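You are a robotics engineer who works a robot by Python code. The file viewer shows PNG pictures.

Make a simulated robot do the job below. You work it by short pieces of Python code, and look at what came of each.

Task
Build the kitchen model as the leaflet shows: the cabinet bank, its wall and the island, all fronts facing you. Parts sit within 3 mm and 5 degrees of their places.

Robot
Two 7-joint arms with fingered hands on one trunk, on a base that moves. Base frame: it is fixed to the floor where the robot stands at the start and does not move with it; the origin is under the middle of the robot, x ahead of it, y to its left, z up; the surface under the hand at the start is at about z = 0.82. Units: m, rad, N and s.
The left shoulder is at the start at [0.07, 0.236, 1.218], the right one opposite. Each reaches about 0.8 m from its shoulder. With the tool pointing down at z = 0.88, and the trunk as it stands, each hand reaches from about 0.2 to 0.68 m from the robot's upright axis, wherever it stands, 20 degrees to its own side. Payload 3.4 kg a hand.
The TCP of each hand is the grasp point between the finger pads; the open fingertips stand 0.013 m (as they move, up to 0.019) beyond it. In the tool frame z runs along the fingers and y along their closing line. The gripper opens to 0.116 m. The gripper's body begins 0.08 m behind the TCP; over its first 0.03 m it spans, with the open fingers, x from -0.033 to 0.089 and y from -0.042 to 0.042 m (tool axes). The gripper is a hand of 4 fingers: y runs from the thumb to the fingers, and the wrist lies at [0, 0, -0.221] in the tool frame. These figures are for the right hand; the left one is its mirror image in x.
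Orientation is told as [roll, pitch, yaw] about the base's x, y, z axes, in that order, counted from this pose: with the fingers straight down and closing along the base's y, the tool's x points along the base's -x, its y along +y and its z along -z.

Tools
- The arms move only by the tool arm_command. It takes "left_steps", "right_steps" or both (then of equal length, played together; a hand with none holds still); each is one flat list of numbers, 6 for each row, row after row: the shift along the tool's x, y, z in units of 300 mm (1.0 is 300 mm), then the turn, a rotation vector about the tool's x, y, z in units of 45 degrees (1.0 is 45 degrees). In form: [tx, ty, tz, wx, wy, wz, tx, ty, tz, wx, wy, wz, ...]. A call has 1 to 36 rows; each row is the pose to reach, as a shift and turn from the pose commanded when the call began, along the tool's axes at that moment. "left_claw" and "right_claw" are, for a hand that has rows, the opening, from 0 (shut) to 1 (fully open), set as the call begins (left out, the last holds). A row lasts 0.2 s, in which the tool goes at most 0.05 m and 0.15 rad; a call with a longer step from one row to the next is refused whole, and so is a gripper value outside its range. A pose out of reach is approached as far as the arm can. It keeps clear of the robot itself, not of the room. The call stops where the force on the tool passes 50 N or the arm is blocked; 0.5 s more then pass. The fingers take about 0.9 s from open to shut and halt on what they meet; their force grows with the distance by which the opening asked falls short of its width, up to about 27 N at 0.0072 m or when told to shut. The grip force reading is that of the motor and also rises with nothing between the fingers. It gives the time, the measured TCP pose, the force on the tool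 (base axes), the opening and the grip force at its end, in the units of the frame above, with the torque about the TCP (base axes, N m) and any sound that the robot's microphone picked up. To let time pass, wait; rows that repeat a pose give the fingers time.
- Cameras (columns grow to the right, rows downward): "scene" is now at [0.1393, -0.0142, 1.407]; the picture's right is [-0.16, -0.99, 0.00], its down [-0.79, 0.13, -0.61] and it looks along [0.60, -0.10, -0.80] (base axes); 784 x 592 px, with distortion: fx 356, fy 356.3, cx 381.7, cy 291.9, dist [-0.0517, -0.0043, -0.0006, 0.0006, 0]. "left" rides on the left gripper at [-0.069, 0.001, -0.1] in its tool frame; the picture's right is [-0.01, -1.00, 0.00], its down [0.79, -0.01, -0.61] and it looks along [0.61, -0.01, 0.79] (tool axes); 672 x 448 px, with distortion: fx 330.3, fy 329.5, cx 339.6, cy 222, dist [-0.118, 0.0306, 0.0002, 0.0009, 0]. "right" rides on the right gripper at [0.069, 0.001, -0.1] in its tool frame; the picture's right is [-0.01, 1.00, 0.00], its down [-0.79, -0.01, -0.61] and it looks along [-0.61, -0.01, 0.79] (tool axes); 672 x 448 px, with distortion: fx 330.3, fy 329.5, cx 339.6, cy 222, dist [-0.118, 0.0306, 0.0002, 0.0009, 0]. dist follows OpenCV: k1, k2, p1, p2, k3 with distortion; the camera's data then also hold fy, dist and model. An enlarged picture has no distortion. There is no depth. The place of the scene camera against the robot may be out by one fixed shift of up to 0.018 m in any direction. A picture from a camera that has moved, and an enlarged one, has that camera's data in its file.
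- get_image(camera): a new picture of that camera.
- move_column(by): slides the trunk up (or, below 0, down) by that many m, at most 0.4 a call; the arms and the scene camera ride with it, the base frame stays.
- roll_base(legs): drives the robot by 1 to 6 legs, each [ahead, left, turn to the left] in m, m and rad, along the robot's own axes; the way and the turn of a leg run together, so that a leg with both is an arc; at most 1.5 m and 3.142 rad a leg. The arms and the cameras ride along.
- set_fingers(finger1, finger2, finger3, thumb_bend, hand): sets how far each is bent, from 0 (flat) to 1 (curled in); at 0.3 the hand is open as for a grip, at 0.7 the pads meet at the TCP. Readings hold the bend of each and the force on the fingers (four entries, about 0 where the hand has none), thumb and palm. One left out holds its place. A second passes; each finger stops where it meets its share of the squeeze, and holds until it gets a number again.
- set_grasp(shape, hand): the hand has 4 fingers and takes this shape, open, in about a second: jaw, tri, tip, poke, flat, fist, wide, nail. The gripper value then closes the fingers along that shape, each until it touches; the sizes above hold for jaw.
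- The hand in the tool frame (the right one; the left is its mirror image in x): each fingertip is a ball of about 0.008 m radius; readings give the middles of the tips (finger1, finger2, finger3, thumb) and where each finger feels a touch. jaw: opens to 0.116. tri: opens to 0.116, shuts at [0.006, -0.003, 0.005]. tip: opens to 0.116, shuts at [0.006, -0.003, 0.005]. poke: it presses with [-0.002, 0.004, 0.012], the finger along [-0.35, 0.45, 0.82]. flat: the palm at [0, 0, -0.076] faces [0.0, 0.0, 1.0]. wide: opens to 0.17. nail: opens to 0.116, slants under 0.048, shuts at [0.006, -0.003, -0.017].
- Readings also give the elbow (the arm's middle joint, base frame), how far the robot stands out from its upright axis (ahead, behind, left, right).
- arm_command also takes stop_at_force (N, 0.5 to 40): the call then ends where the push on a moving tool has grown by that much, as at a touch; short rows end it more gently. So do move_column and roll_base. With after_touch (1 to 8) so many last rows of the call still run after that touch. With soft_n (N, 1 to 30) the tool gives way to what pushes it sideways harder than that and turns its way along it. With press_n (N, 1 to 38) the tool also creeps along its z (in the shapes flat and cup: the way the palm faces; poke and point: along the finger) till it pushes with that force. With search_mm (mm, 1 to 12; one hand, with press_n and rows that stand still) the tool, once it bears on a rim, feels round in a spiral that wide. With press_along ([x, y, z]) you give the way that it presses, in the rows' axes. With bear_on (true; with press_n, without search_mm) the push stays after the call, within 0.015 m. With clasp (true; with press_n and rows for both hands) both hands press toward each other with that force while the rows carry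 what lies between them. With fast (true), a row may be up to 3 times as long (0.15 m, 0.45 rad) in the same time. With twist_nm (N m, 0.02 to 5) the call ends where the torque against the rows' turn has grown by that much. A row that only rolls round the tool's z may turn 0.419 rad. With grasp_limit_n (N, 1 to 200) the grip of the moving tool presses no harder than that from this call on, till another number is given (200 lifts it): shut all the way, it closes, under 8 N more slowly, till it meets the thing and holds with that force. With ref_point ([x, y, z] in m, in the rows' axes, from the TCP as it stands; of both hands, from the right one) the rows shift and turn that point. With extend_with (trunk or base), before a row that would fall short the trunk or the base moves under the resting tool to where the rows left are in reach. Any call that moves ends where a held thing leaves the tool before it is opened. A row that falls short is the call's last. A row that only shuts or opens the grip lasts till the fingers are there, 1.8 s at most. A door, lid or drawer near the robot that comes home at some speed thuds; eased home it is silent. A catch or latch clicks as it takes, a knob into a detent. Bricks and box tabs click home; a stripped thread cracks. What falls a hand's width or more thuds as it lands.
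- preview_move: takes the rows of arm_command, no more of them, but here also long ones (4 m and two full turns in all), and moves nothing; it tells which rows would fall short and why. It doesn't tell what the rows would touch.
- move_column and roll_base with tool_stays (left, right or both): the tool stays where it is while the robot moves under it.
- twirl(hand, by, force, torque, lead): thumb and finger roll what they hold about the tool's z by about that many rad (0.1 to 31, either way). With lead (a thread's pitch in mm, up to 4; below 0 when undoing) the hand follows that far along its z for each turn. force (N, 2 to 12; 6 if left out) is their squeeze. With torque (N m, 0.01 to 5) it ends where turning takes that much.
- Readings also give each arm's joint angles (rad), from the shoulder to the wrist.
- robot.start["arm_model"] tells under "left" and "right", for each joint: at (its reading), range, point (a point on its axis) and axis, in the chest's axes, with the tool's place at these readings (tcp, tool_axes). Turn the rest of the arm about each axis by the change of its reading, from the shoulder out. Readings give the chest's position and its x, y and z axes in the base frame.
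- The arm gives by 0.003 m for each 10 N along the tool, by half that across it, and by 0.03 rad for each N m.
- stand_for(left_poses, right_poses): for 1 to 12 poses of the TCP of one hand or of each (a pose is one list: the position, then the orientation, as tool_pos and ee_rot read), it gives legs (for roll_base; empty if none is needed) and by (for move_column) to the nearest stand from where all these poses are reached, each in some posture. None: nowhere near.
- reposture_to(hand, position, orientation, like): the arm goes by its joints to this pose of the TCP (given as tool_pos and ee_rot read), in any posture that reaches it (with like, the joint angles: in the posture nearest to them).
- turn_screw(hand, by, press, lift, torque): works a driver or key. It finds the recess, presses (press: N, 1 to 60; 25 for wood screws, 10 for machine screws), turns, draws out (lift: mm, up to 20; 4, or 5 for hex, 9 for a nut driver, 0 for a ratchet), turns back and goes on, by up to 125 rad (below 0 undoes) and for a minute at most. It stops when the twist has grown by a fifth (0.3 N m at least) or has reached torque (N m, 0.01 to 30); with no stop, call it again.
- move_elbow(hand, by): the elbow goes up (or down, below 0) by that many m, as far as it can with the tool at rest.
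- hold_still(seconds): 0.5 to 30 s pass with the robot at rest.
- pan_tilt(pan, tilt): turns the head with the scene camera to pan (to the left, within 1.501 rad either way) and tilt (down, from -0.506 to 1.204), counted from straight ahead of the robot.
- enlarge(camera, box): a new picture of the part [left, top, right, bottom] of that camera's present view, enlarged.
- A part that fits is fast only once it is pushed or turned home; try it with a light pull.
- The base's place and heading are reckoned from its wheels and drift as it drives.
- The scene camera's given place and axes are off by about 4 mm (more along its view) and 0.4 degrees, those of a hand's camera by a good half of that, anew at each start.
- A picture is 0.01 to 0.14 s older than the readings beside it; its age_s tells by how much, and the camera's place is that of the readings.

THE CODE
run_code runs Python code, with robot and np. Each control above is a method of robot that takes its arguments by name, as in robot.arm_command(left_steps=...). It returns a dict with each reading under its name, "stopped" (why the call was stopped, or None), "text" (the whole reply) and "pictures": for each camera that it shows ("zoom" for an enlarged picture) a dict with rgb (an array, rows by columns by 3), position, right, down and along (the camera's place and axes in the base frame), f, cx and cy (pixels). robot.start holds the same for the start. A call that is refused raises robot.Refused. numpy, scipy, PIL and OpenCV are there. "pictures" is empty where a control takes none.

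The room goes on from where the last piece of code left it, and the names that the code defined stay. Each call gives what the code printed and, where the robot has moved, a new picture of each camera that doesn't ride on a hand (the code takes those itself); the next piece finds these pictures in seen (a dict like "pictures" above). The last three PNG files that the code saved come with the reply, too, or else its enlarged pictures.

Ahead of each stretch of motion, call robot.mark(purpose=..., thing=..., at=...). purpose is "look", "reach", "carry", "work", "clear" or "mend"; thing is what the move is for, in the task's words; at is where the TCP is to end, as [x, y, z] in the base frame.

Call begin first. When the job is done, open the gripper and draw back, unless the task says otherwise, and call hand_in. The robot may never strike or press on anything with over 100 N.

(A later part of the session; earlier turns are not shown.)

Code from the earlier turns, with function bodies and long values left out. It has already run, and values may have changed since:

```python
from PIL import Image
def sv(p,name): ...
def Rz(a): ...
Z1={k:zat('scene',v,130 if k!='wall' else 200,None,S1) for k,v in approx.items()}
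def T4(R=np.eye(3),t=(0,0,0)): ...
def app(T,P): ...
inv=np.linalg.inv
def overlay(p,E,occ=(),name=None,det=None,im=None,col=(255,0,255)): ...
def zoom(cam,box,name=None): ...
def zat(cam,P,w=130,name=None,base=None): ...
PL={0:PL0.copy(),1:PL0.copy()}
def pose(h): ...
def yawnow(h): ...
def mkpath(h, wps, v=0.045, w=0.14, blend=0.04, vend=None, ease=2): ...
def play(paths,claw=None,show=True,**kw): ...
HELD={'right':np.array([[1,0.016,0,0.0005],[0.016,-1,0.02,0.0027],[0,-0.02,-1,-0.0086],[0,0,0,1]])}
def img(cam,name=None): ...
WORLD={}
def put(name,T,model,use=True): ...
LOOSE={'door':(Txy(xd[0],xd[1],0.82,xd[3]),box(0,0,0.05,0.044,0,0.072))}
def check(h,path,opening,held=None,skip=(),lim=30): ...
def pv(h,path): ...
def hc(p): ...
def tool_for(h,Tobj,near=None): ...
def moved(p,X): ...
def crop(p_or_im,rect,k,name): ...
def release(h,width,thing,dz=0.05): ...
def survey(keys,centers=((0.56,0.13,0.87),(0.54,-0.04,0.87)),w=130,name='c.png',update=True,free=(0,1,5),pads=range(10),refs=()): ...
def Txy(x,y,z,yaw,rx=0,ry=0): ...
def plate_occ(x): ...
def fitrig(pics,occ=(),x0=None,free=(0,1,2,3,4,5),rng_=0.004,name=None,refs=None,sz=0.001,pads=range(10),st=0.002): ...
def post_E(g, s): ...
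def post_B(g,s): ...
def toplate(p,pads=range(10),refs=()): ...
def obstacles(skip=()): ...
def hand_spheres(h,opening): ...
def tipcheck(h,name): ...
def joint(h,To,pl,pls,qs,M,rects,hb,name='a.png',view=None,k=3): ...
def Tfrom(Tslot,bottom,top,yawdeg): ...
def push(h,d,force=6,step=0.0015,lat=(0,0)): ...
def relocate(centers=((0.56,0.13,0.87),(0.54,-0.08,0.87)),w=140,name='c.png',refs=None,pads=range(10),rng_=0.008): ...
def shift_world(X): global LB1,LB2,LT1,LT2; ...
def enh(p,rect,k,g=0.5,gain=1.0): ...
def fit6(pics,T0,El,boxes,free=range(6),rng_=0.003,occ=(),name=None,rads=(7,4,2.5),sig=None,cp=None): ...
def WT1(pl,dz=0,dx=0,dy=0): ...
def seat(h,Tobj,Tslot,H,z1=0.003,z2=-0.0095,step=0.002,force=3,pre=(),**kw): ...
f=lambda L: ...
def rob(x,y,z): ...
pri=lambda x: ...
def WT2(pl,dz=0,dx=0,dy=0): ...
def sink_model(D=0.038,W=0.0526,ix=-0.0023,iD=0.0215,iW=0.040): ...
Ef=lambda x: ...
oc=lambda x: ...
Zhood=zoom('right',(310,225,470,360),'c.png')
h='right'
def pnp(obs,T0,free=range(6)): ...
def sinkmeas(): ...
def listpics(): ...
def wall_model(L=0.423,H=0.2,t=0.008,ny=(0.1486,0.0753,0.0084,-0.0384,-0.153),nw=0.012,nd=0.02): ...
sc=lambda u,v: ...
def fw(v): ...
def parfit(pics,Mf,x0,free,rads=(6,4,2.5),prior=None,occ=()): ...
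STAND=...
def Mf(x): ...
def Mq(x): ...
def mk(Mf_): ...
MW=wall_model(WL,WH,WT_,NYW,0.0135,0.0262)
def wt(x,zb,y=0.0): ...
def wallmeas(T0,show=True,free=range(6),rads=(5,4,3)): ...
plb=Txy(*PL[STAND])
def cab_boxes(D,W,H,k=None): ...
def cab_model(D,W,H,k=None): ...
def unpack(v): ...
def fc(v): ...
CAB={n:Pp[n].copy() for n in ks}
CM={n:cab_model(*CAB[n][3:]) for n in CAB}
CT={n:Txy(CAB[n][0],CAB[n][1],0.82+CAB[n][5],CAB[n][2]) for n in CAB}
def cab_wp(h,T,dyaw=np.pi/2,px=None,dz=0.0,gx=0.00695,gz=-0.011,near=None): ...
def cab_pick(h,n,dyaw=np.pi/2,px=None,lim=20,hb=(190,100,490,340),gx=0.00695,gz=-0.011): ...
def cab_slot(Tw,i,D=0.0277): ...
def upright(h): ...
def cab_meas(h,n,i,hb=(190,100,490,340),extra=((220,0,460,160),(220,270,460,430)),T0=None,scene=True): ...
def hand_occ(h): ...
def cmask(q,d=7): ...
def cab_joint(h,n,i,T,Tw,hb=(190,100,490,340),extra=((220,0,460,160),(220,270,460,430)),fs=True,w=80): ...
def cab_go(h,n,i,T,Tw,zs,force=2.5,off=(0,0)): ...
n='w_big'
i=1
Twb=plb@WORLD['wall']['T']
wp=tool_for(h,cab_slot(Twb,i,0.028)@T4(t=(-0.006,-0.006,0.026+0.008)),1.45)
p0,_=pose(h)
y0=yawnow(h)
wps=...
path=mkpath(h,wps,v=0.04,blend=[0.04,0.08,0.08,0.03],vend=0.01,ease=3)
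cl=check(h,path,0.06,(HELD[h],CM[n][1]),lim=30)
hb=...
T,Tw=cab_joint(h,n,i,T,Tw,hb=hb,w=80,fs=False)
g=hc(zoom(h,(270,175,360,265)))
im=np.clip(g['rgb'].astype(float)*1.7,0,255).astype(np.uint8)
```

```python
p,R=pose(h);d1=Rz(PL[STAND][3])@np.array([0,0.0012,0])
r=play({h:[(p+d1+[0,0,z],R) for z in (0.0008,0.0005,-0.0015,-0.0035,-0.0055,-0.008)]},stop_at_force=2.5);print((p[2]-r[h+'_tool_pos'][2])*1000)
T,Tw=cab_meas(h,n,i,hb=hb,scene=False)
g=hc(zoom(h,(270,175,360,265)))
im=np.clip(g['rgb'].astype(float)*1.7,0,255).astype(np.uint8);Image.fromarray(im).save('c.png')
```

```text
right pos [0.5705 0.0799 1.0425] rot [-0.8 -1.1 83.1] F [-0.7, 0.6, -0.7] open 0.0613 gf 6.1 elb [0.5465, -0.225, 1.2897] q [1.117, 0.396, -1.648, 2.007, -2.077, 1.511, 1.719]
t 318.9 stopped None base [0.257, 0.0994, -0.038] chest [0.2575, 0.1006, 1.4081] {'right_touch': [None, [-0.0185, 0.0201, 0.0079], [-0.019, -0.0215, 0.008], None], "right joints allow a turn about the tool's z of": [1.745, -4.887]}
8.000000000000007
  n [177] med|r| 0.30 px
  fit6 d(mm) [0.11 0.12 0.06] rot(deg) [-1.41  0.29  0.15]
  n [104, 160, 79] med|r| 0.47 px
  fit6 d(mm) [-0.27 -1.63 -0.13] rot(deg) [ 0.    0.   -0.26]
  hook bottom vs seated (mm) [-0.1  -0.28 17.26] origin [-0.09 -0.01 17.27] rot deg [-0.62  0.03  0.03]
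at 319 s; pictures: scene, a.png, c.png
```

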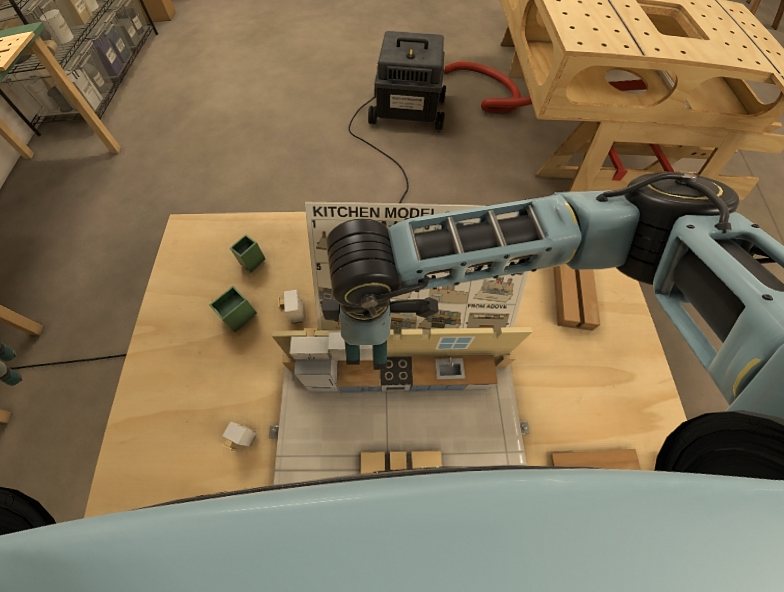

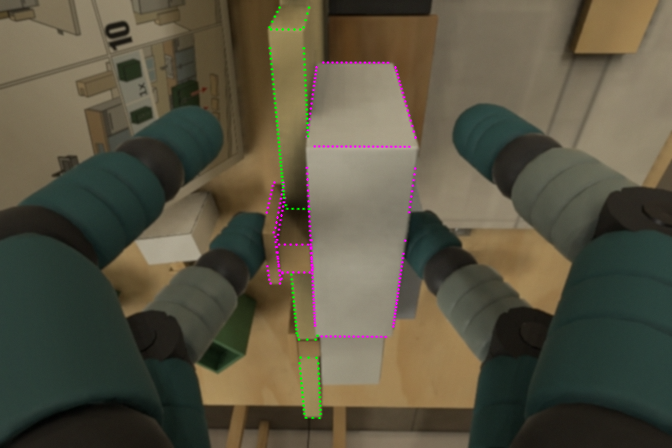

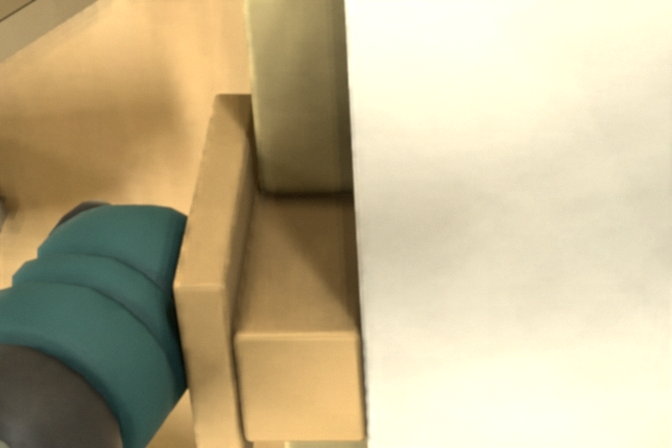

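```python
def cab_down(h,d,force=2.5):
    p,R=pose(h);zs=list(np.arange(-0.004,-(d-0.005),-0.004))+[-(d-0.004),-(d-0.002),-d]
    r=play({h:[(p+[0,0,z],R) for z in zs]},stop_at_force=force);print('sank %.1f of %.1f'%((p[2]-r[h+'_tool_pos'][2])*1000,d*1000));return r
r=cab_down(h,0.0188)
T,Tw=cab_meas(h,n,i,hb=hb,scene=False)
g=hc(zoom(h,(270,175,360,295)))
im=np.clip(g['rgb'].astype(float)*1.4,0,255).astype(np.uint8);Image.fromarray(im).save('c.png')
```

```text
right pos [0.5716 0.0796 1.0253] rot [-0.9 -1.  83.1] F [-0.5, -0.2, 0.0] open 0.0613 gf 5.8 elb [0.5451, -0.2267, 1.2796] q [1.093, 0.393, -1.67, 1.977, -2.11, 1.48, 1.709]
t 320.9 stopped stopped in row 6 (right hand): the force on the tool changed by as much as was asked; the commanded pose now lies on the row's line, as far along as the tool got base [0.257, 0.0994, -0.038] chest [0.2577, 0.1006, 1.4081] {'right_touch': [None, [-0.019, 0.0196, 0.0084], [-0.0191, -0.0222, 0.0079], None], "right joints allow a turn about the tool's z of": [1.92, -4.887], 'stopped in row 6 (right hand)': "the force on the tool changed by as much as was asked; the commanded pose now lies on the row's line, as far along as the tool got"}
sank 17.2 of 18.8
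  n [147] med|r| 0.57 px
  fit6 d(mm) [-0. -0.  0.] rot(deg) [0. 0. 0.]
  n [157, 157, 131] med|r| 0.43 px
  fit6 d(mm) [ 0.73 -2.04  1.14] rot(deg) [ 0.    0.   -0.23]
  hook bottom vs seated (mm) [ 0.1  -0.12 -1.21] origin [ 0.06  0.23 -1.24] rot deg [-0.73 -0.08 -0.07]
at 321 s; pictures: scene, a.png, c.png
```

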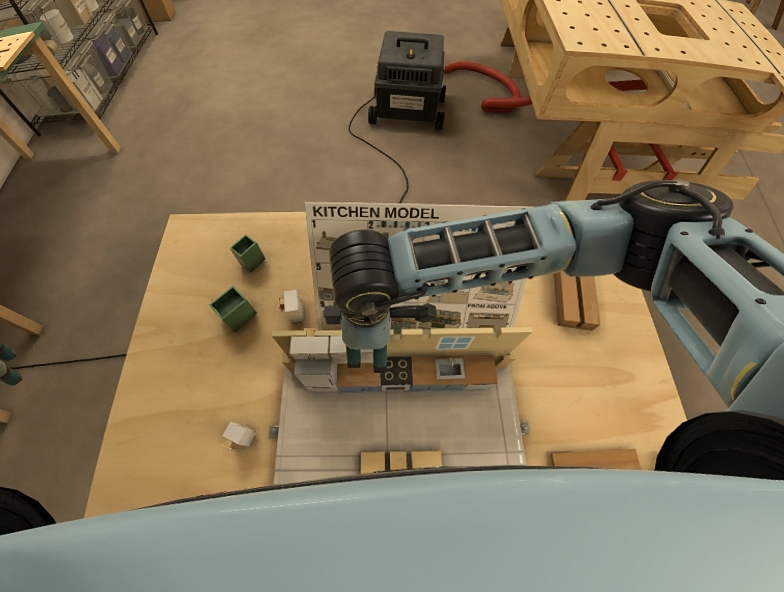

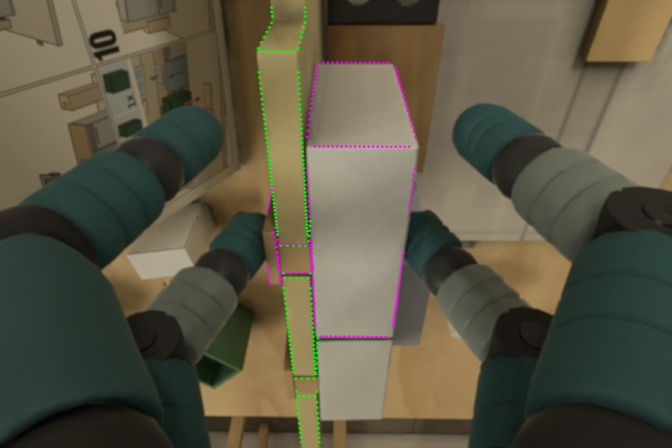

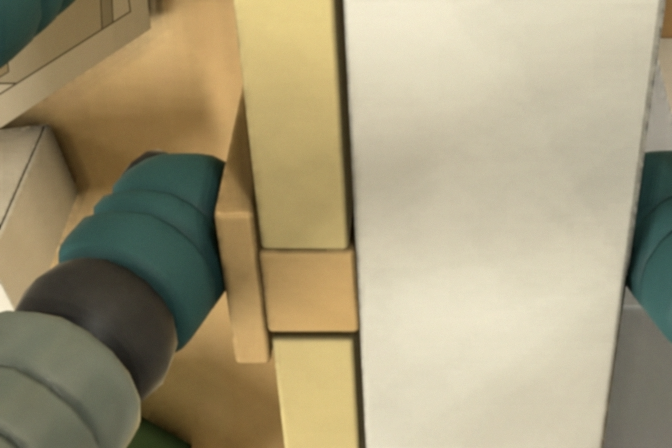

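```python
r=release(h,0.066,"big wall cabinet")
T,Tw=cab_meas(h,n,i,hb=hb,scene=False,T0=T);put(n,WORLD['wall']['T']@inv(Tw)@T,CM[n],use=False);print(r['right_fingertips'])
sv(Zhood,'a.png');sv(Z1['hood'],'b.png')
print(LOOSE['hood'])
q=zat('scene',np.array([0.70,-0.06,0.975]),120,'c.png')
```

```text
n [182] med|r| 0.27 px
  fit6 d(mm) [-1.8  -0.05 -0.1 ] rot(deg) [ 0.49 -0.82  0.1 ]
  n [157, 155, 133] med|r| 0.62 px
  fit6 d(mm) [-0.45 -1.67 -0.15] rot(deg) [ 0.    0.   -0.23]
  hook bottom vs seated (mm) [-0.15 -0.28  0.24] origin [-0.55 -0.19 -0.06] rot deg [-0.24 -0.9   0.05]
[[0.0193, 0.0408, 0.0054], [-0.0185, 0.0416, 0.0053], [-0.0195, -0.0425, 0.0062], [0.019, -0.0413, 0.0053]]
(array([[ 0.0171, -0.9999,  0.    ,  0.2802],
       [ 0.9999,  0.0171,  0.    , -0.4756],
       [ 0.    ,  0.    ,  1.    ,  0.82  ],
       [ 0.    ,  0.    ,  0.    ,  1.    ]]), (array([-0.014, -0.028,  0.   ]), array([0.014, 0.028, 0.044])))
at 322 s; pictures: scene, a.png, b.png, c.png
```

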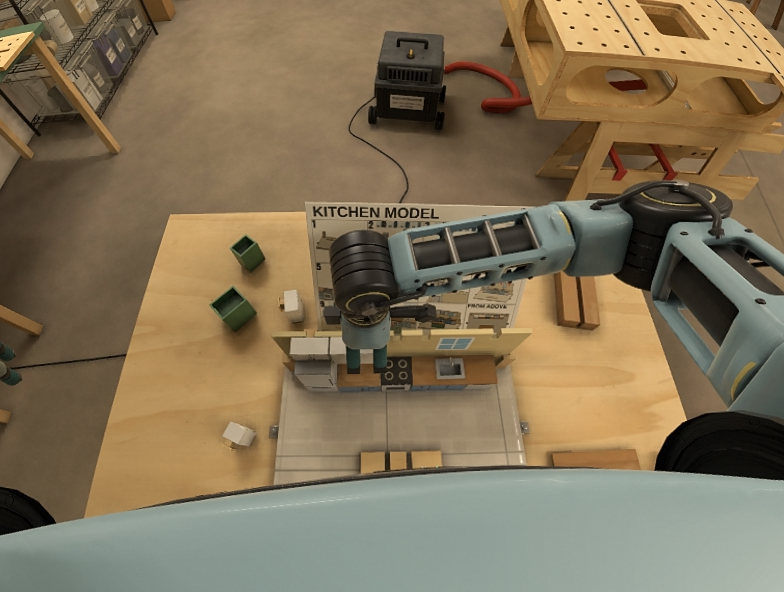

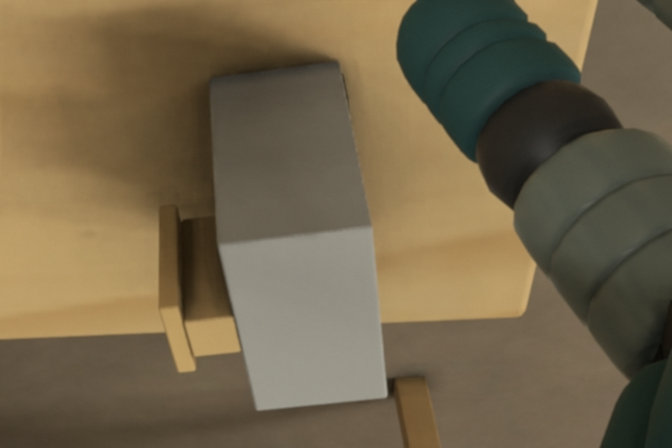

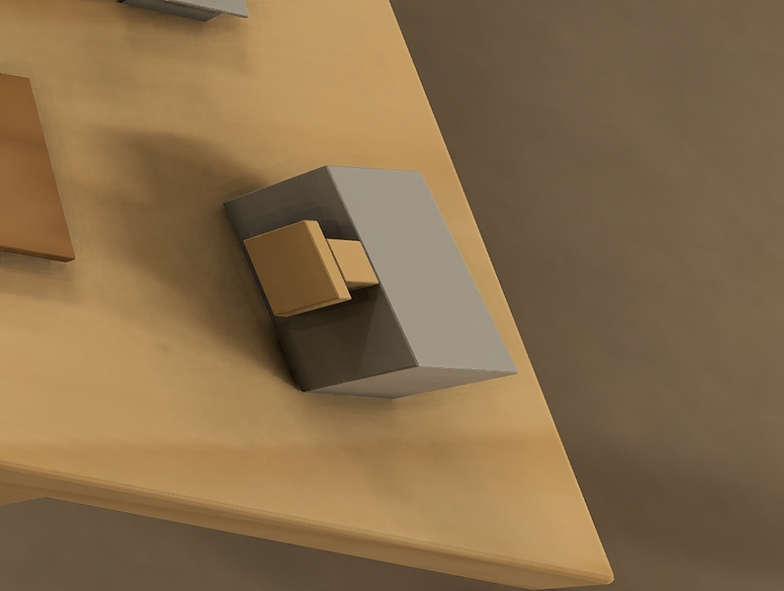

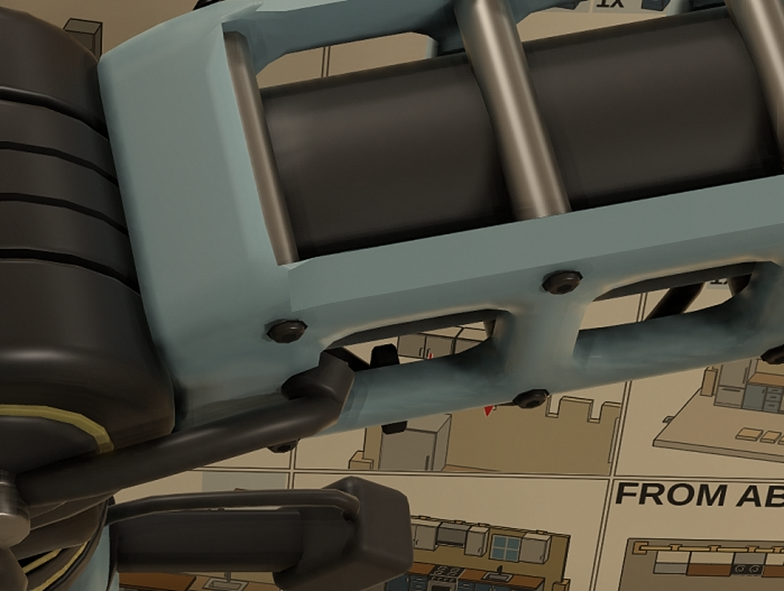

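```python
CAB['hood']=np.array([0.2802,-0.4756,np.radians(89),0.028,0.056,0.044]);CM['hood']=cab_model(0.028,0.056,0.044);CT['hood']=Txy(0.2802,-0.4756,0.864,np.radians(89))
LOOSE['hood']=(LOOSE['hood'][0],(np.array([-0.014,-0.028,0]),np.array([0.028,0.028,0.044])))
n='hood';wp=cab_wp(h,CT[n],dz=0.04,near=3.0);print(wp)
p0,_=pose(h);y0=yawnow(h)
wps=[(p0+[0,0,0.045],y0),(np.array([0.565,-0.14,1.07]),np.radians(100)),(np.array([0.50,-0.38,1.04]),np.radians(140)),(wp[0]+[0.01,0.003,0.06],wp[1]),wp]
path=mkpath(h,wps,blend=[0.02,0.08,0.1,0.04],vend=0.015)
cl=check(h,path,0.06,lim=30);ok=pv(h,path+[(wp[0]-[0,0,0.04],path[-1][1])])
wl=cab_wp('left',CT['w_narrow'],dyaw=-np.pi/2,dz=0.035);print(wl,pose('left')[0],yawnow('left'))
pl0,_=pose('left')
pathL=mkpath('left',[(np.array([0.525,0.52,1.03]),np.radians(42)),(wl[0]+[0.004,0.01,0.05],wl[1]),wl],v=0.025,blend=[0.08,0.04],vend=0.012)
check('left',pathL,0.06,lim=30);okl=pv('left',pathL+[(wl[0]-[0,0,0.035],pathL[-1][1])])
```

```text
(array([ 0.2993, -0.469 ,  0.898 ]), np.float64(3.12413936106985))
  clearances {'hand-wall': (24.8, 0), 'hand-wall2': (15.1, 0), 'hand-wall3': (13.4, 0), 'hand-w_big': (8.9, 0), 'hand-w_big1': (12.8, 0), 'hand-w_big2': (9.2, 0), 'hand-wall6': (21.9, 8), 'hand-hood': (25.6, 21)}
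  23 rows: every row is in reach
(array([0.4823, 0.3633, 0.9113]), np.float64(1.0217949540059164)) [0.527  0.5652 1.1632] 0.492
  clearances {'hand-w_narrow': (21.4, 15)}
  17 rows: every row is in reach
at 322 s; pictures: scene
```

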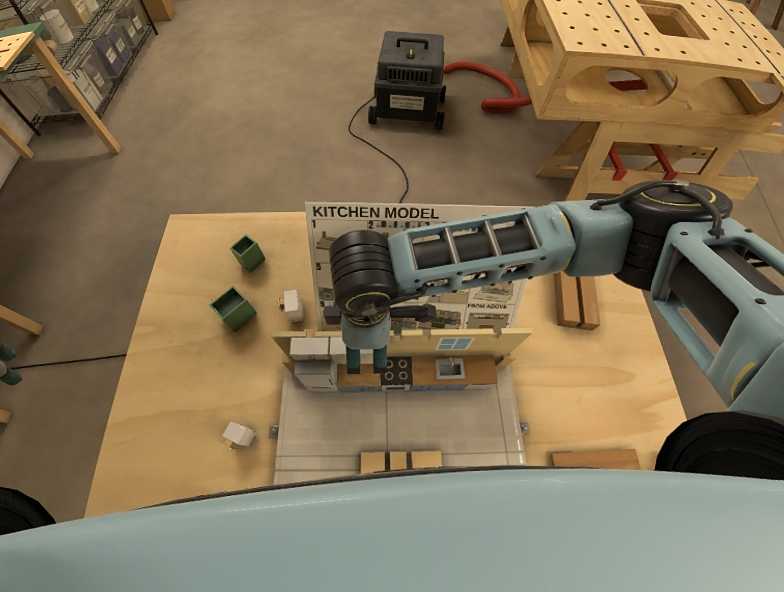

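```python
robot.mark(purpose="reach",thing="hood",at=[float(v) for v in wp[0]-[0,0,0.04]])
r=play({h:path},{h:0.06})
G=img(h);g=hc(zat(h,CT[n][:3,3]-[0,0,0.015],250,None,G))
CT[n]=fit6([g],CT[n],*CM[n],free=(0,1,2,5),rng_=0.008,name='a.png');print(CT[n][:3,3],r['right_fingertips'])
Sx=img('scene');q=zat('scene',app(plb,np.array([0.02,0.09,0.15])),120,'b.png',Sx)
q=zat('scene',np.array([0.70,-0.08,0.965]),110,'c.png',Sx)
```

```text
right pos [ 0.2983 -0.4698  0.8991] rot [  0.    0.1 179. ] F [-0.4, 0.0, 1.1] open 0.0587 gf 0.1 elb [0.2503, -0.4094, 1.416] q [1.073, 1.822, -2.452, 1.625, -1.262, 0.211, -2.107]
t 328.0 stopped None base [0.257, 0.0994, -0.038] chest [0.2568, 0.098, 1.4112] {"right joints allow a turn about the tool's z of": [6.283, -1.047]}
  n [311] med|r| 0.52 px
  fit6 d(mm) [-4.52  2.07  1.23] rot(deg) [0.   0.   0.43]
[ 0.2781 -0.4801  0.8652] [[0.0187, 0.0376, 0.0046], [-0.0188, 0.0381, 0.004], [-0.0187, -0.0377, 0.0048], [0.0194, -0.037, 0.0037]]
at 328 s; pictures: scene, a.png, b.png, c.png
```

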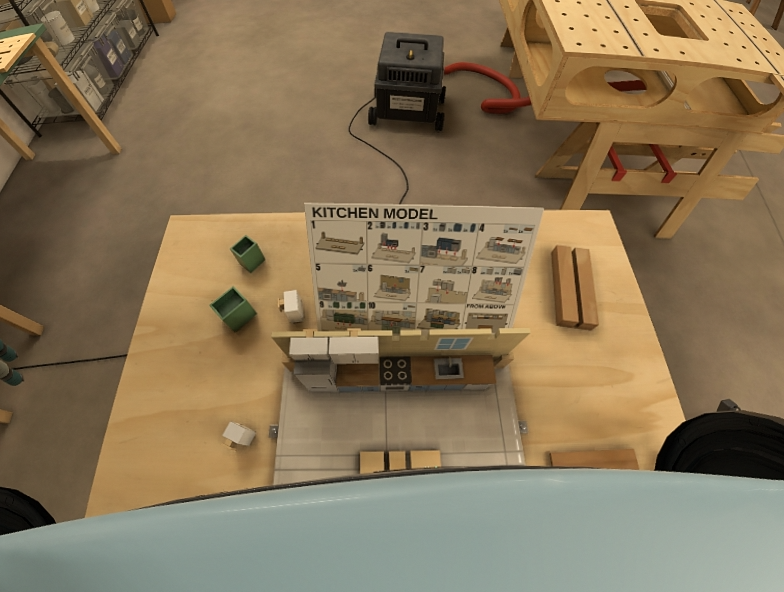

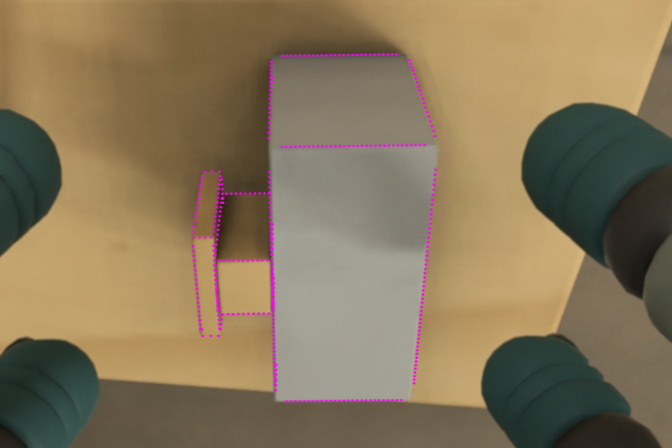

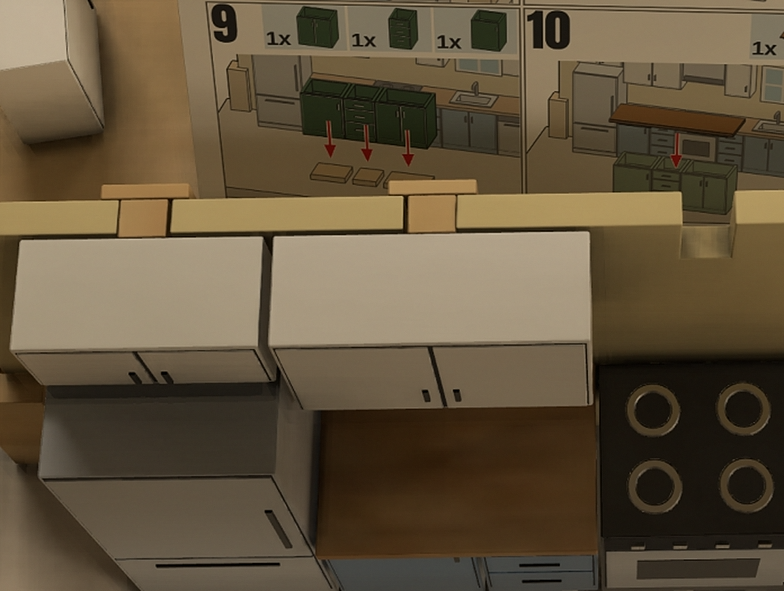

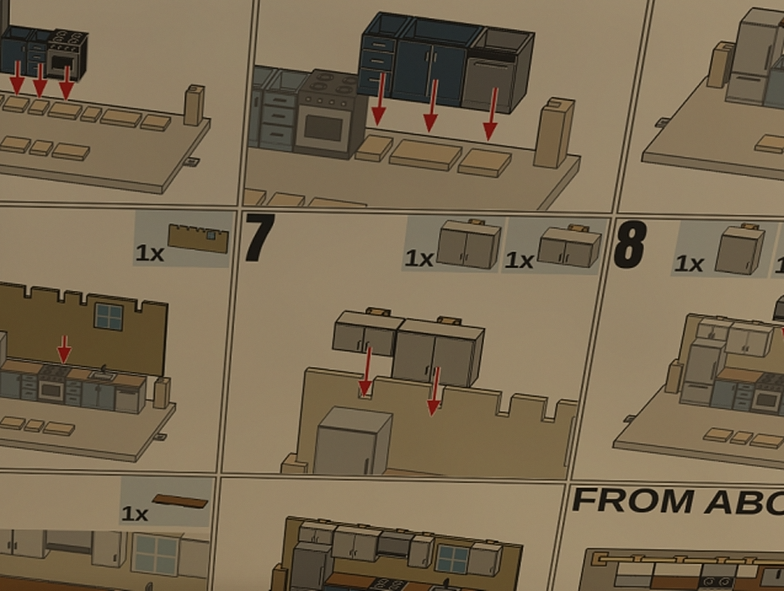

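```python
P,yaw=cab_wp(h,CT[n],gz=-0.0095)
if pv(h,mkpath(h,[(P+[0,0,0.018],yaw),(P,yaw)],v=0.015,blend=0.006,ease=0)): cab_pick(h,n,lim=27,hb=(175,80,505,360),gz=-0.0095)
```

```text
3 rows: every row is in reach
right pos [ 0.298  -0.4723  0.8624] rot [ -0.1  -0.5 179.5] F [-1.3, 0.0, -0.4] open 0.0587 gf 0.1 elb [0.3, -0.4119, 1.3823] q [1.021, 1.6, -2.576, 1.487, -0.222, 0.103, -2.978]
t 330.2 stopped None base [0.257, 0.0994, -0.038] chest [0.2567, 0.0979, 1.4075] {"right joints allow a turn about the tool's z of": [6.283, 0.0]}
  n [214] med|r| 0.46 px
  fit6 d(mm) [0.01 0.33 0.88] rot(deg) [ 0.    0.   -0.17]
  grasp point in tool [-0.0201  0.001   0.0059]
right pos [ 0.2981 -0.4721  0.8629] rot [  0.   -0.6 179.5] F [0.8, -0.5, 3.7] open 0.0605 gf 6.6 elb [0.3, -0.4119, 1.3823] q [1.019, 1.6, -2.574, 1.485, -0.227, 0.105, -2.972]
t 331.3 stopped None base [0.257, 0.0994, -0.038] chest [0.2547, 0.1003, 1.4069] {'left_mean force': [-0.02, 0.08, -0.05], 'right_mean force': [0.15, -0.32, 1.62], 'right_touch': [None, [-0.0192, 0.0218, 0.0081], [-0.0189, -0.0209, 0.0077], None]}
[0.1, 6.6, 6.1, 0.0, 0.0, 0.1] [[0.0187, 0.0376, 0.0046], [-0.019, 0.0283, 0.0079], [-0.0185, -0.0258, 0.0076], [0.0194, -0.037, 0.0037]]
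  n [200] med|r| 0.43 px
  fit6 d(mm) [ 0.57 -0.16  0.2 ] rot(deg) [-0.39  0.14 -0.14]
[[ 0.0068 -0.9998 -0.0168 -0.0202]
 [-1.     -0.0068 -0.0025  0.0076]
 [ 0.0024  0.0168 -0.9999 -0.0032]
 [ 0.      0.      0.      1.    ]]
at 331 s; pictures: scene, a.png, b.png
```

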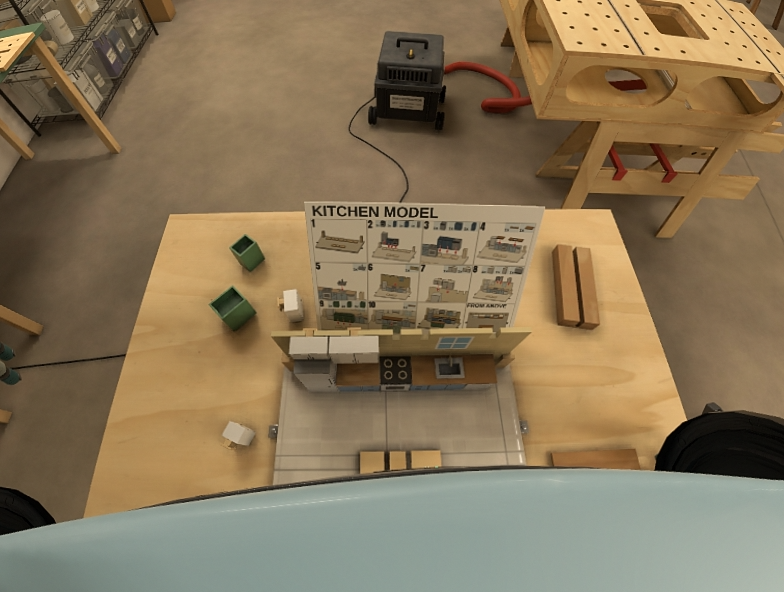

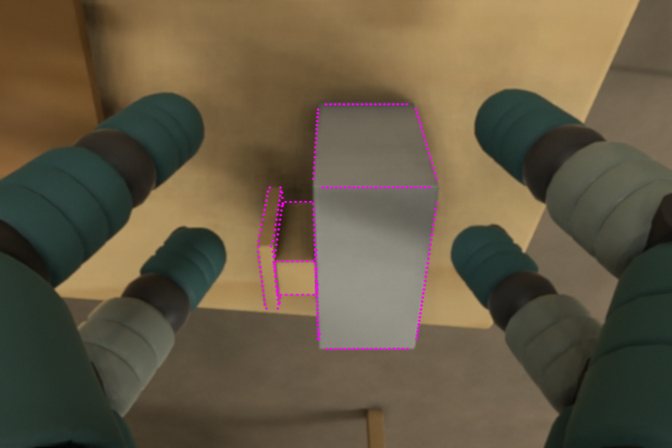

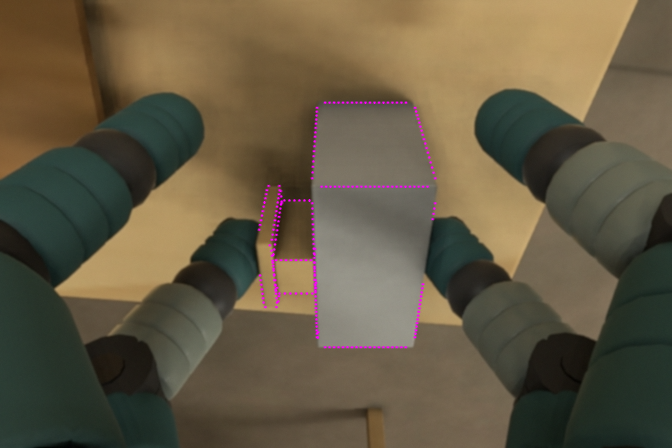

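```python
HELD[h]=upright(h)
i=2;Twb=plb@WORLD['wall']['T']
wp=tool_for(h,cab_slot(Twb,i,0.028)@T4(t=(-0.006,-0.007,0.026+0.009)),1.45);print(wp)
p0,_=pose(h);y0=yawnow(h)
wps=[(p0+[0.002,0.0,0.08],y0-0.05),(np.array([0.48,-0.39,1.06]),np.radians(140)),(np.array([0.55,-0.17,1.098]),np.radians(100)),(wp[0]+[-0.004,-0.012,0.035],wp[1],wp[2]),wp]
path=mkpath(h,wps,v=0.04,blend=[0.04,0.1,0.08,0.025],vend=0.01,ease=3)
cl=check(h,path,0.06,(HELD[h],CM[n][1]),lim=30);hb=(175,80,505,360)
if pv(h,path) and min(v[0] for k,v in cl.items() if 'table' not in k)>4:
    robot.mark(purpose="carry",thing="hood",at=[float(v) for v in wp[0]-[0,0,0.035]])
    r=play({h:path});print(r[h+'_finger forces']);T,Tw=cab_meas(h,n,i,hb=hb,scene=False);T,Tw=cab_joint(h,n,i,T,Tw,hb=hb,w=90)
```

```text
(array([0.5574, 0.0062, 1.0599]), np.float64(1.4548808648380058), array([ 0.0015, -0.002 , -0.    ]))
  clearances {'held-table': (8.1, 0), 'held-wall6': (23.3, 13), 'held-wall5': (16.6, 21), 'held-wall4': (6.8, 23), 'held-wall3': (6.8, 23), 'held-w_big': (8.5, 23), 'held-wall': (18.1, 23), 'hand-wall4': (22.9, 23), 'hand-wall5': (24.1, 23), 'hand-wall3': (26.2, 23)}
  24 rows: right hand would fall short: row 20, 21, 22, 23, 24 (row 20: joint 1, 2 at its end (1 is at the shoulder); short by 0.007 m and 0.017 rad; another posture of the arm reaches the last pose; with extend_with the robot looks for a place from which the rows are in reach)
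at 331 s; pictures: scene
```

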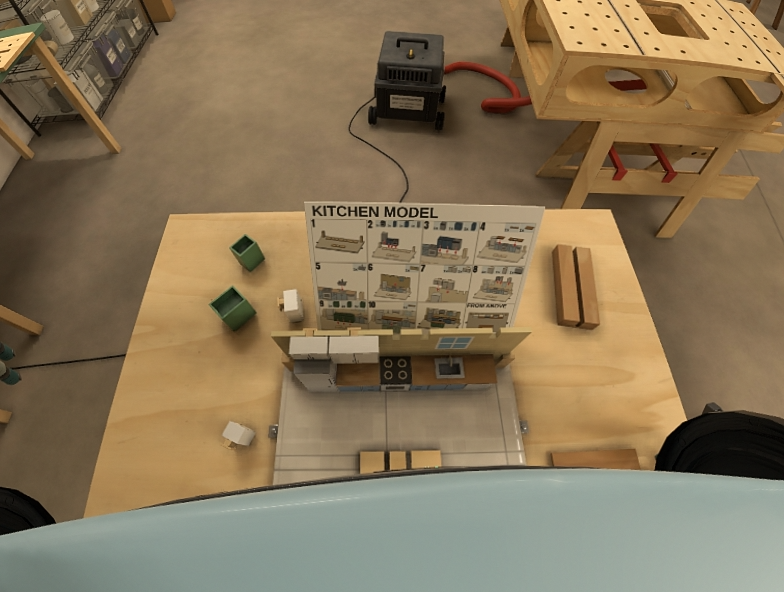

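```python
cands=[]
for mid in [[(np.array([0.52,-0.45,0.97]),150),(np.array([0.56,-0.28,1.09]),115)],
            [(np.array([0.42,-0.42,0.93]),150),(np.array([0.55,-0.30,1.07]),115),(np.array([0.56,-0.15,1.098]),95)],
            [(np.array([0.56,-0.48,0.97]),150),(np.array([0.59,-0.25,1.095]),110)],
            [(np.array([0.42,-0.33,0.92]),130),(np.array([0.44,-0.1,0.96]),95),(np.array([0.50,-0.01,1.04]),85)]]:
    wps=[(p0+[0.004,0.0,0.05],y0-0.05)]+[(a,np.radians(b)) for a,b in mid]+[(wp[0]+[-0.004,-0.012,0.035],wp[1],wp[2]),wp]
    path=mkpath(h,wps,v=0.04,blend=[0.03]+[0.08]*len(mid)+[0.025],vend=0.01,ease=3)
    cl=check(h,path,0.06,(HELD[h],CM[n][1]),lim=20);cands.append((pv(h,path),path,cl))
```

```text
clearances {'held-table': (8.2, 0), 'held-wall6': (18.9, 13), 'held-wall3': (6.8, 24), 'held-wall4': (6.8, 24), 'held-wall5': (16.6, 22), 'held-w_big': (8.5, 24), 'held-wall': (18.1, 24)}
  25 rows: every row is in reach
  clearances {'held-table': (8.1, 0), 'held-wall6': (13.3, 12), 'held-wall3': (6.8, 23), 'held-wall4': (6.8, 23), 'held-wall5': (16.6, 21), 'held-w_big': (8.5, 23), 'held-wall': (18.1, 23)}
  24 rows: every row is in reach
  clearances {'held-table': (8.3, 0), 'held-wall3': (6.8, 25), 'held-wall4': (6.8, 25), 'held-wall5': (16.6, 23), 'held-w_big': (8.5, 25), 'held-wall': (18.1, 25)}
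  26 rows: every row is in reach
  clearances {'held-table': (8.1, 0), 'hand-wall4': (18.1, 18), 'hand-wall5': (17.0, 17), 'held-wall3': (6.8, 23), 'held-wall4': (6.8, 23), 'held-wall5': (16.7, 21), 'held-w_big': (8.5, 23), 'held-wall': (18.1, 23)}
  24 rows: every row is in reach
at 331 s; pictures: scene
```

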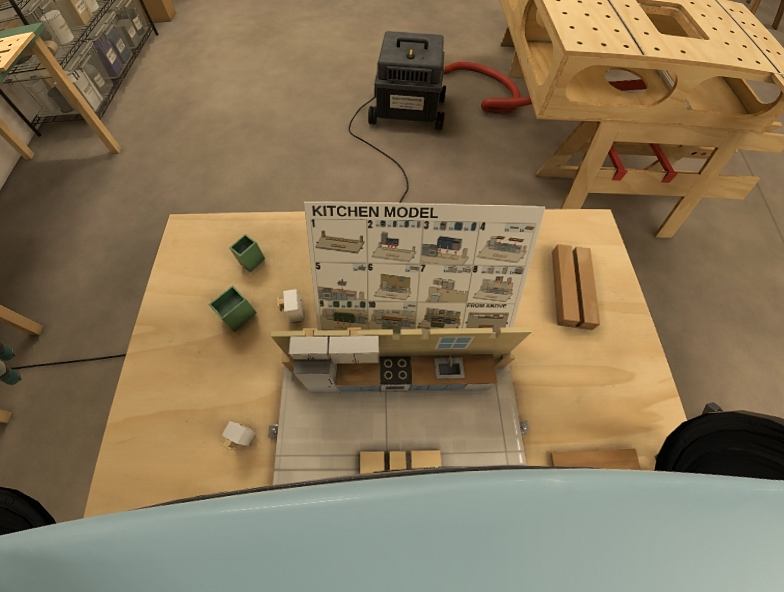

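```python
path=cands[0][1]
robot.mark(purpose="carry",thing="hood",at=[float(v) for v in wp[0]-[0,0,0.035]])
r=play({h:path});print(r[h+'_finger forces']);T,Tw=cab_meas(h,n,i,hb=hb,scene=False);T,Tw=cab_joint(h,n,i,T,Tw,hb=hb,w=90)
```

```text
right pos [0.5564 0.0063 1.0596] rot [-0.5 -0.3 83.6] F [-0.3, -0.6, -0.6] open 0.0605 gf 5.3 elb [0.4736, -0.2872, 1.2354] q [0.733, 0.641, -1.26, 2.241, -2.243, 1.763, 1.494]
t 337.7 stopped None base [0.257, 0.0994, -0.038] chest [0.2581, 0.1016, 1.4068] {'right_touch': [None, [-0.0192, 0.0215, 0.0084], [-0.0189, -0.021, 0.0082], None], "right joints allow a turn about the tool's z of": [1.745, -4.712]}
[0.0, 5.7, 5.7, 0.1, 0.1, 0.1]
  n [206] med|r| 0.39 px
  fit6 d(mm) [ 0.64  0.37 -0.83] rot(deg) [-2.22  0.73  0.18]
  n [143, 209, 128] med|r| 0.47 px
  fit6 d(mm) [-1.38 -0.37  0.  ] rot(deg) [ 0.    0.   -0.11]
  hook bottom vs seated (mm) [-5.42 -7.04 33.81] origin [-5.28 -6.32 33.9 ] rot deg [-1.97  0.31  0.51]
  n [85, 184, 218] med|r| 0.57 px
  fit6 d(mm) [-1.91  0.76  0.  ] rot(deg) [0. 0. 0.]
  n [362, 254, 189, 232, 197, 237] med [0.49, 0.61, 0.49, 0.41, 0.33, 0.26]
  joint [ 0.   0.1 -0.1 -0.9 -1.7 -3.4  2.3  0.  -0.1  0.1 -1.4 -0.1  0.2]
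  hook bottom vs seated (mm) [-5.18 -6.91 33.7 ] origin [-5.09 -6.13 33.75] rot deg [-2.02  0.21  0.4 ]
at 338 s; pictures: scene, a.png, b.png
```

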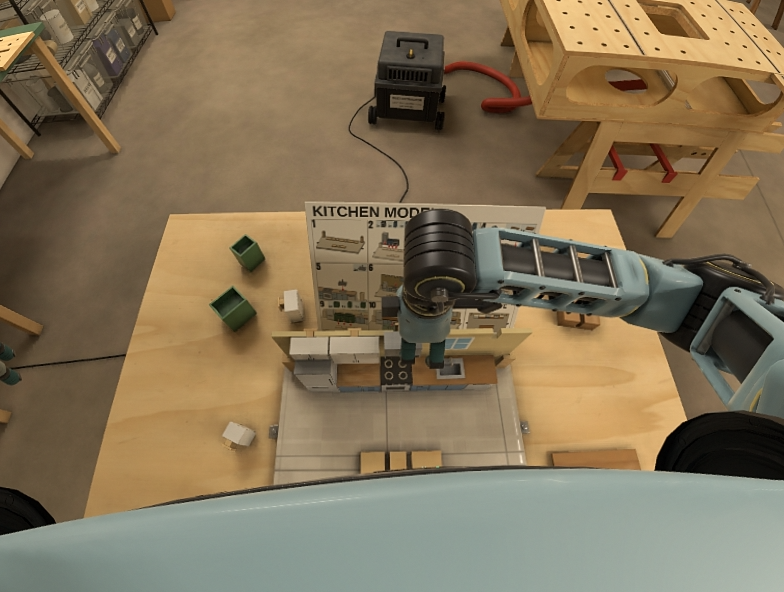

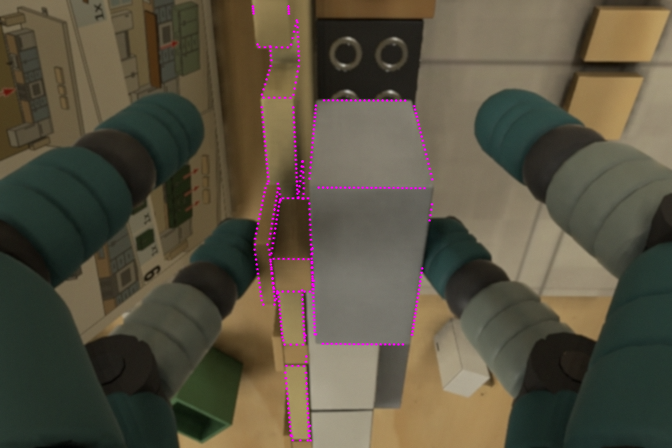

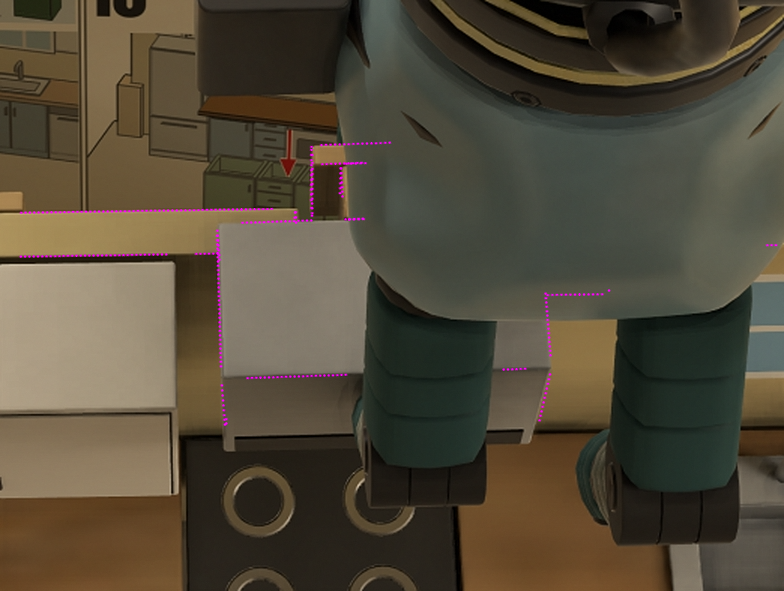

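```python
r=cab_go(h,n,i,T,Tw,[0.031,0.0295,0.027,0.025,0.023,0.0205,0.018],off=(0,0.0003))
T,Tw=cab_meas(h,n,i,hb=hb,scene=False)
g=hc(zoom(h,(270,175,360,295)))
im=np.clip(g['rgb'].astype(float)*1.5,0,255).astype(np.uint8);Image.fromarray(im).save('c.png')
```

```text
right pos [0.5618 0.0114 1.0425] rot [-0.3 -2.3 83.1] F [-0.6, -0.3, -0.5] open 0.0605 gf 5.7 elb [0.4722, -0.2915, 1.2357] q [0.709, 0.644, -1.269, 2.197, -2.272, 1.689, 1.468]
t 339.7 stopped None base [0.257, 0.0994, -0.038] chest [0.2581, 0.1016, 1.4068] {'right_touch': [None, [-0.0191, 0.0209, 0.0077], [-0.0198, -0.0206, 0.008], None], "right joints allow a turn about the tool's z of": [1.92, -4.712]}
sank 17.1 of 16.4 [0.1, 5.7, 5.7, 0.0, 0.0, 0.1]
  n [190] med|r| 0.68 px
  fit6 d(mm) [-0. -0.  0.] rot(deg) [0. 0. 0.]
  n [118, 107, 114] med|r| 0.50 px
  fit6 d(mm) [-1.62 -0.79 -1.29] rot(deg) [ 0.    0.   -0.15]
  hook bottom vs seated (mm) [-0.32 -0.19 18.59] origin [-0.14 -0.11 18.72] rot deg [-0.08  0.4  -0.15]
at 340 s; pictures: scene, a.png, c.png
```

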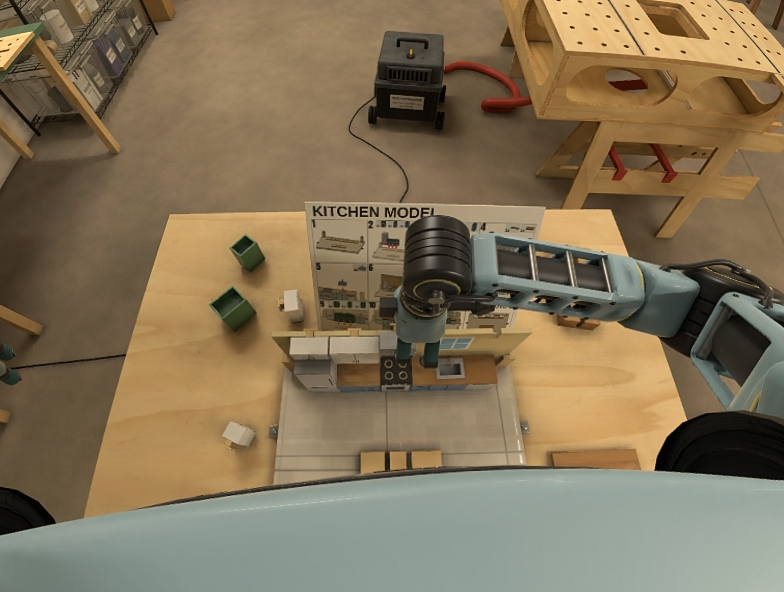

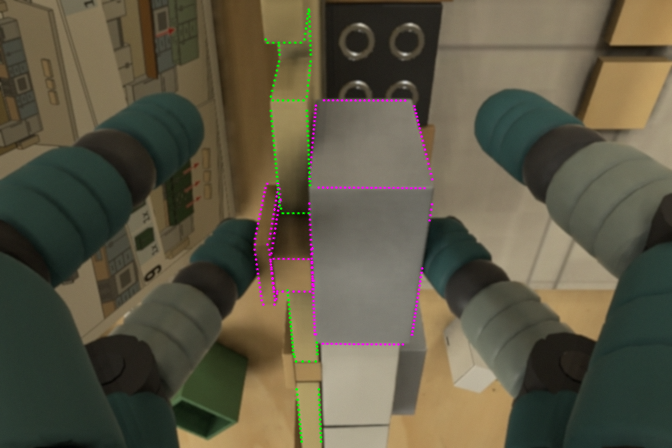

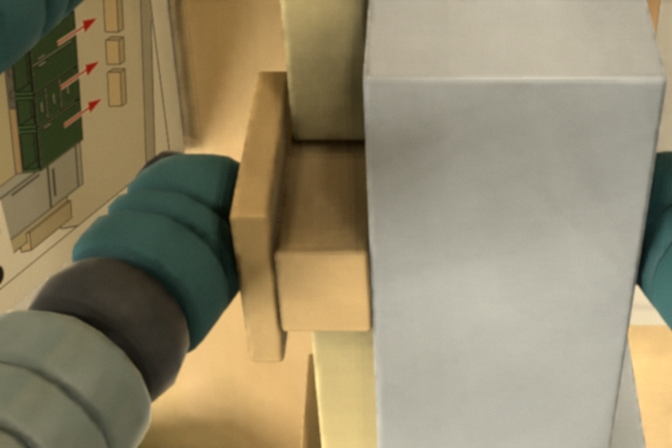

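```python
r=cab_down(h,0.0195)
T,Tw=cab_meas(h,n,i,hb=hb,scene=False)
z_=(inv(cab_slot(Tw,i,0.028))@T)[2,3]
if z_<0.0012:
    r=release(h,0.066,"hood")
    T,Tw=cab_meas(h,n,i,hb=hb,scene=False,T0=T);put(n,WORLD['wall']['T']@inv(Tw)@T,CM[n],use=False);print(r['right_fingertips'])
```

```text
right pos [0.5612 0.0117 1.0268] rot [-0.3 -2.3 83. ] F [-0.1, 0.2, -0.1] open 0.0605 gf 5.9 elb [0.4659, -0.291, 1.2322] q [0.686, 0.648, -1.293, 2.166, -2.309, 1.648, 1.454]
t 341.6 stopped stopped in row 6 (right hand): the force on the tool changed by as much as was asked; the commanded pose now lies on the row's line, as far along as the tool got base [0.257, 0.0994, -0.038] chest [0.2583, 0.1016, 1.4068] {'right_touch': [None, [-0.019, 0.021, 0.0073], [-0.0192, -0.0217, 0.0076], None], "right joints allow a turn about the tool's z of": [2.094, -4.887], 'stopped in row 6 (right hand)': "the force on the tool changed by as much as was asked; the commanded pose now lies on the row's line, as far along as the tool got"}
sank 15.7 of 19.5
  n [176] med|r| 0.71 px
  fit6 d(mm) [-0.  0.  0.] rot(deg) [-0. -0.  0.]
  n [159, 100, 150] med|r| 0.81 px
  fit6 d(mm) [-1.73  0.18  0.71] rot(deg) [ 0.    0.   -0.22]
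  hook bottom vs seated (mm) [-0.84 -1.    0.88] origin [-0.66 -0.9   1.02] rot deg [-0.08  0.4  -0.19]
  n [185] med|r| 0.38 px
  fit6 d(mm) [-0.15  0.3  -0.06] rot(deg) [-1.28 -1.43 -0.12]
  n [157, 100, 148] med|r| 0.76 px
  fit6 d(mm) [-1.8   0.13  0.82] rot(deg) [ 0.    0.   -0.22]
  hook bottom vs seated (mm) [-0.29 -1.26  1.2 ] origin [-0.74 -0.55  0.84] rot deg [-1.36 -1.02 -0.3 ]
[[0.0188, 0.0417, 0.0057], [-0.0194, 0.0414, 0.0048], [-0.0197, -0.0425, 0.0048], [0.0189, -0.0417, 0.0044]]
at 343 s; pictures: scene, a.png
```

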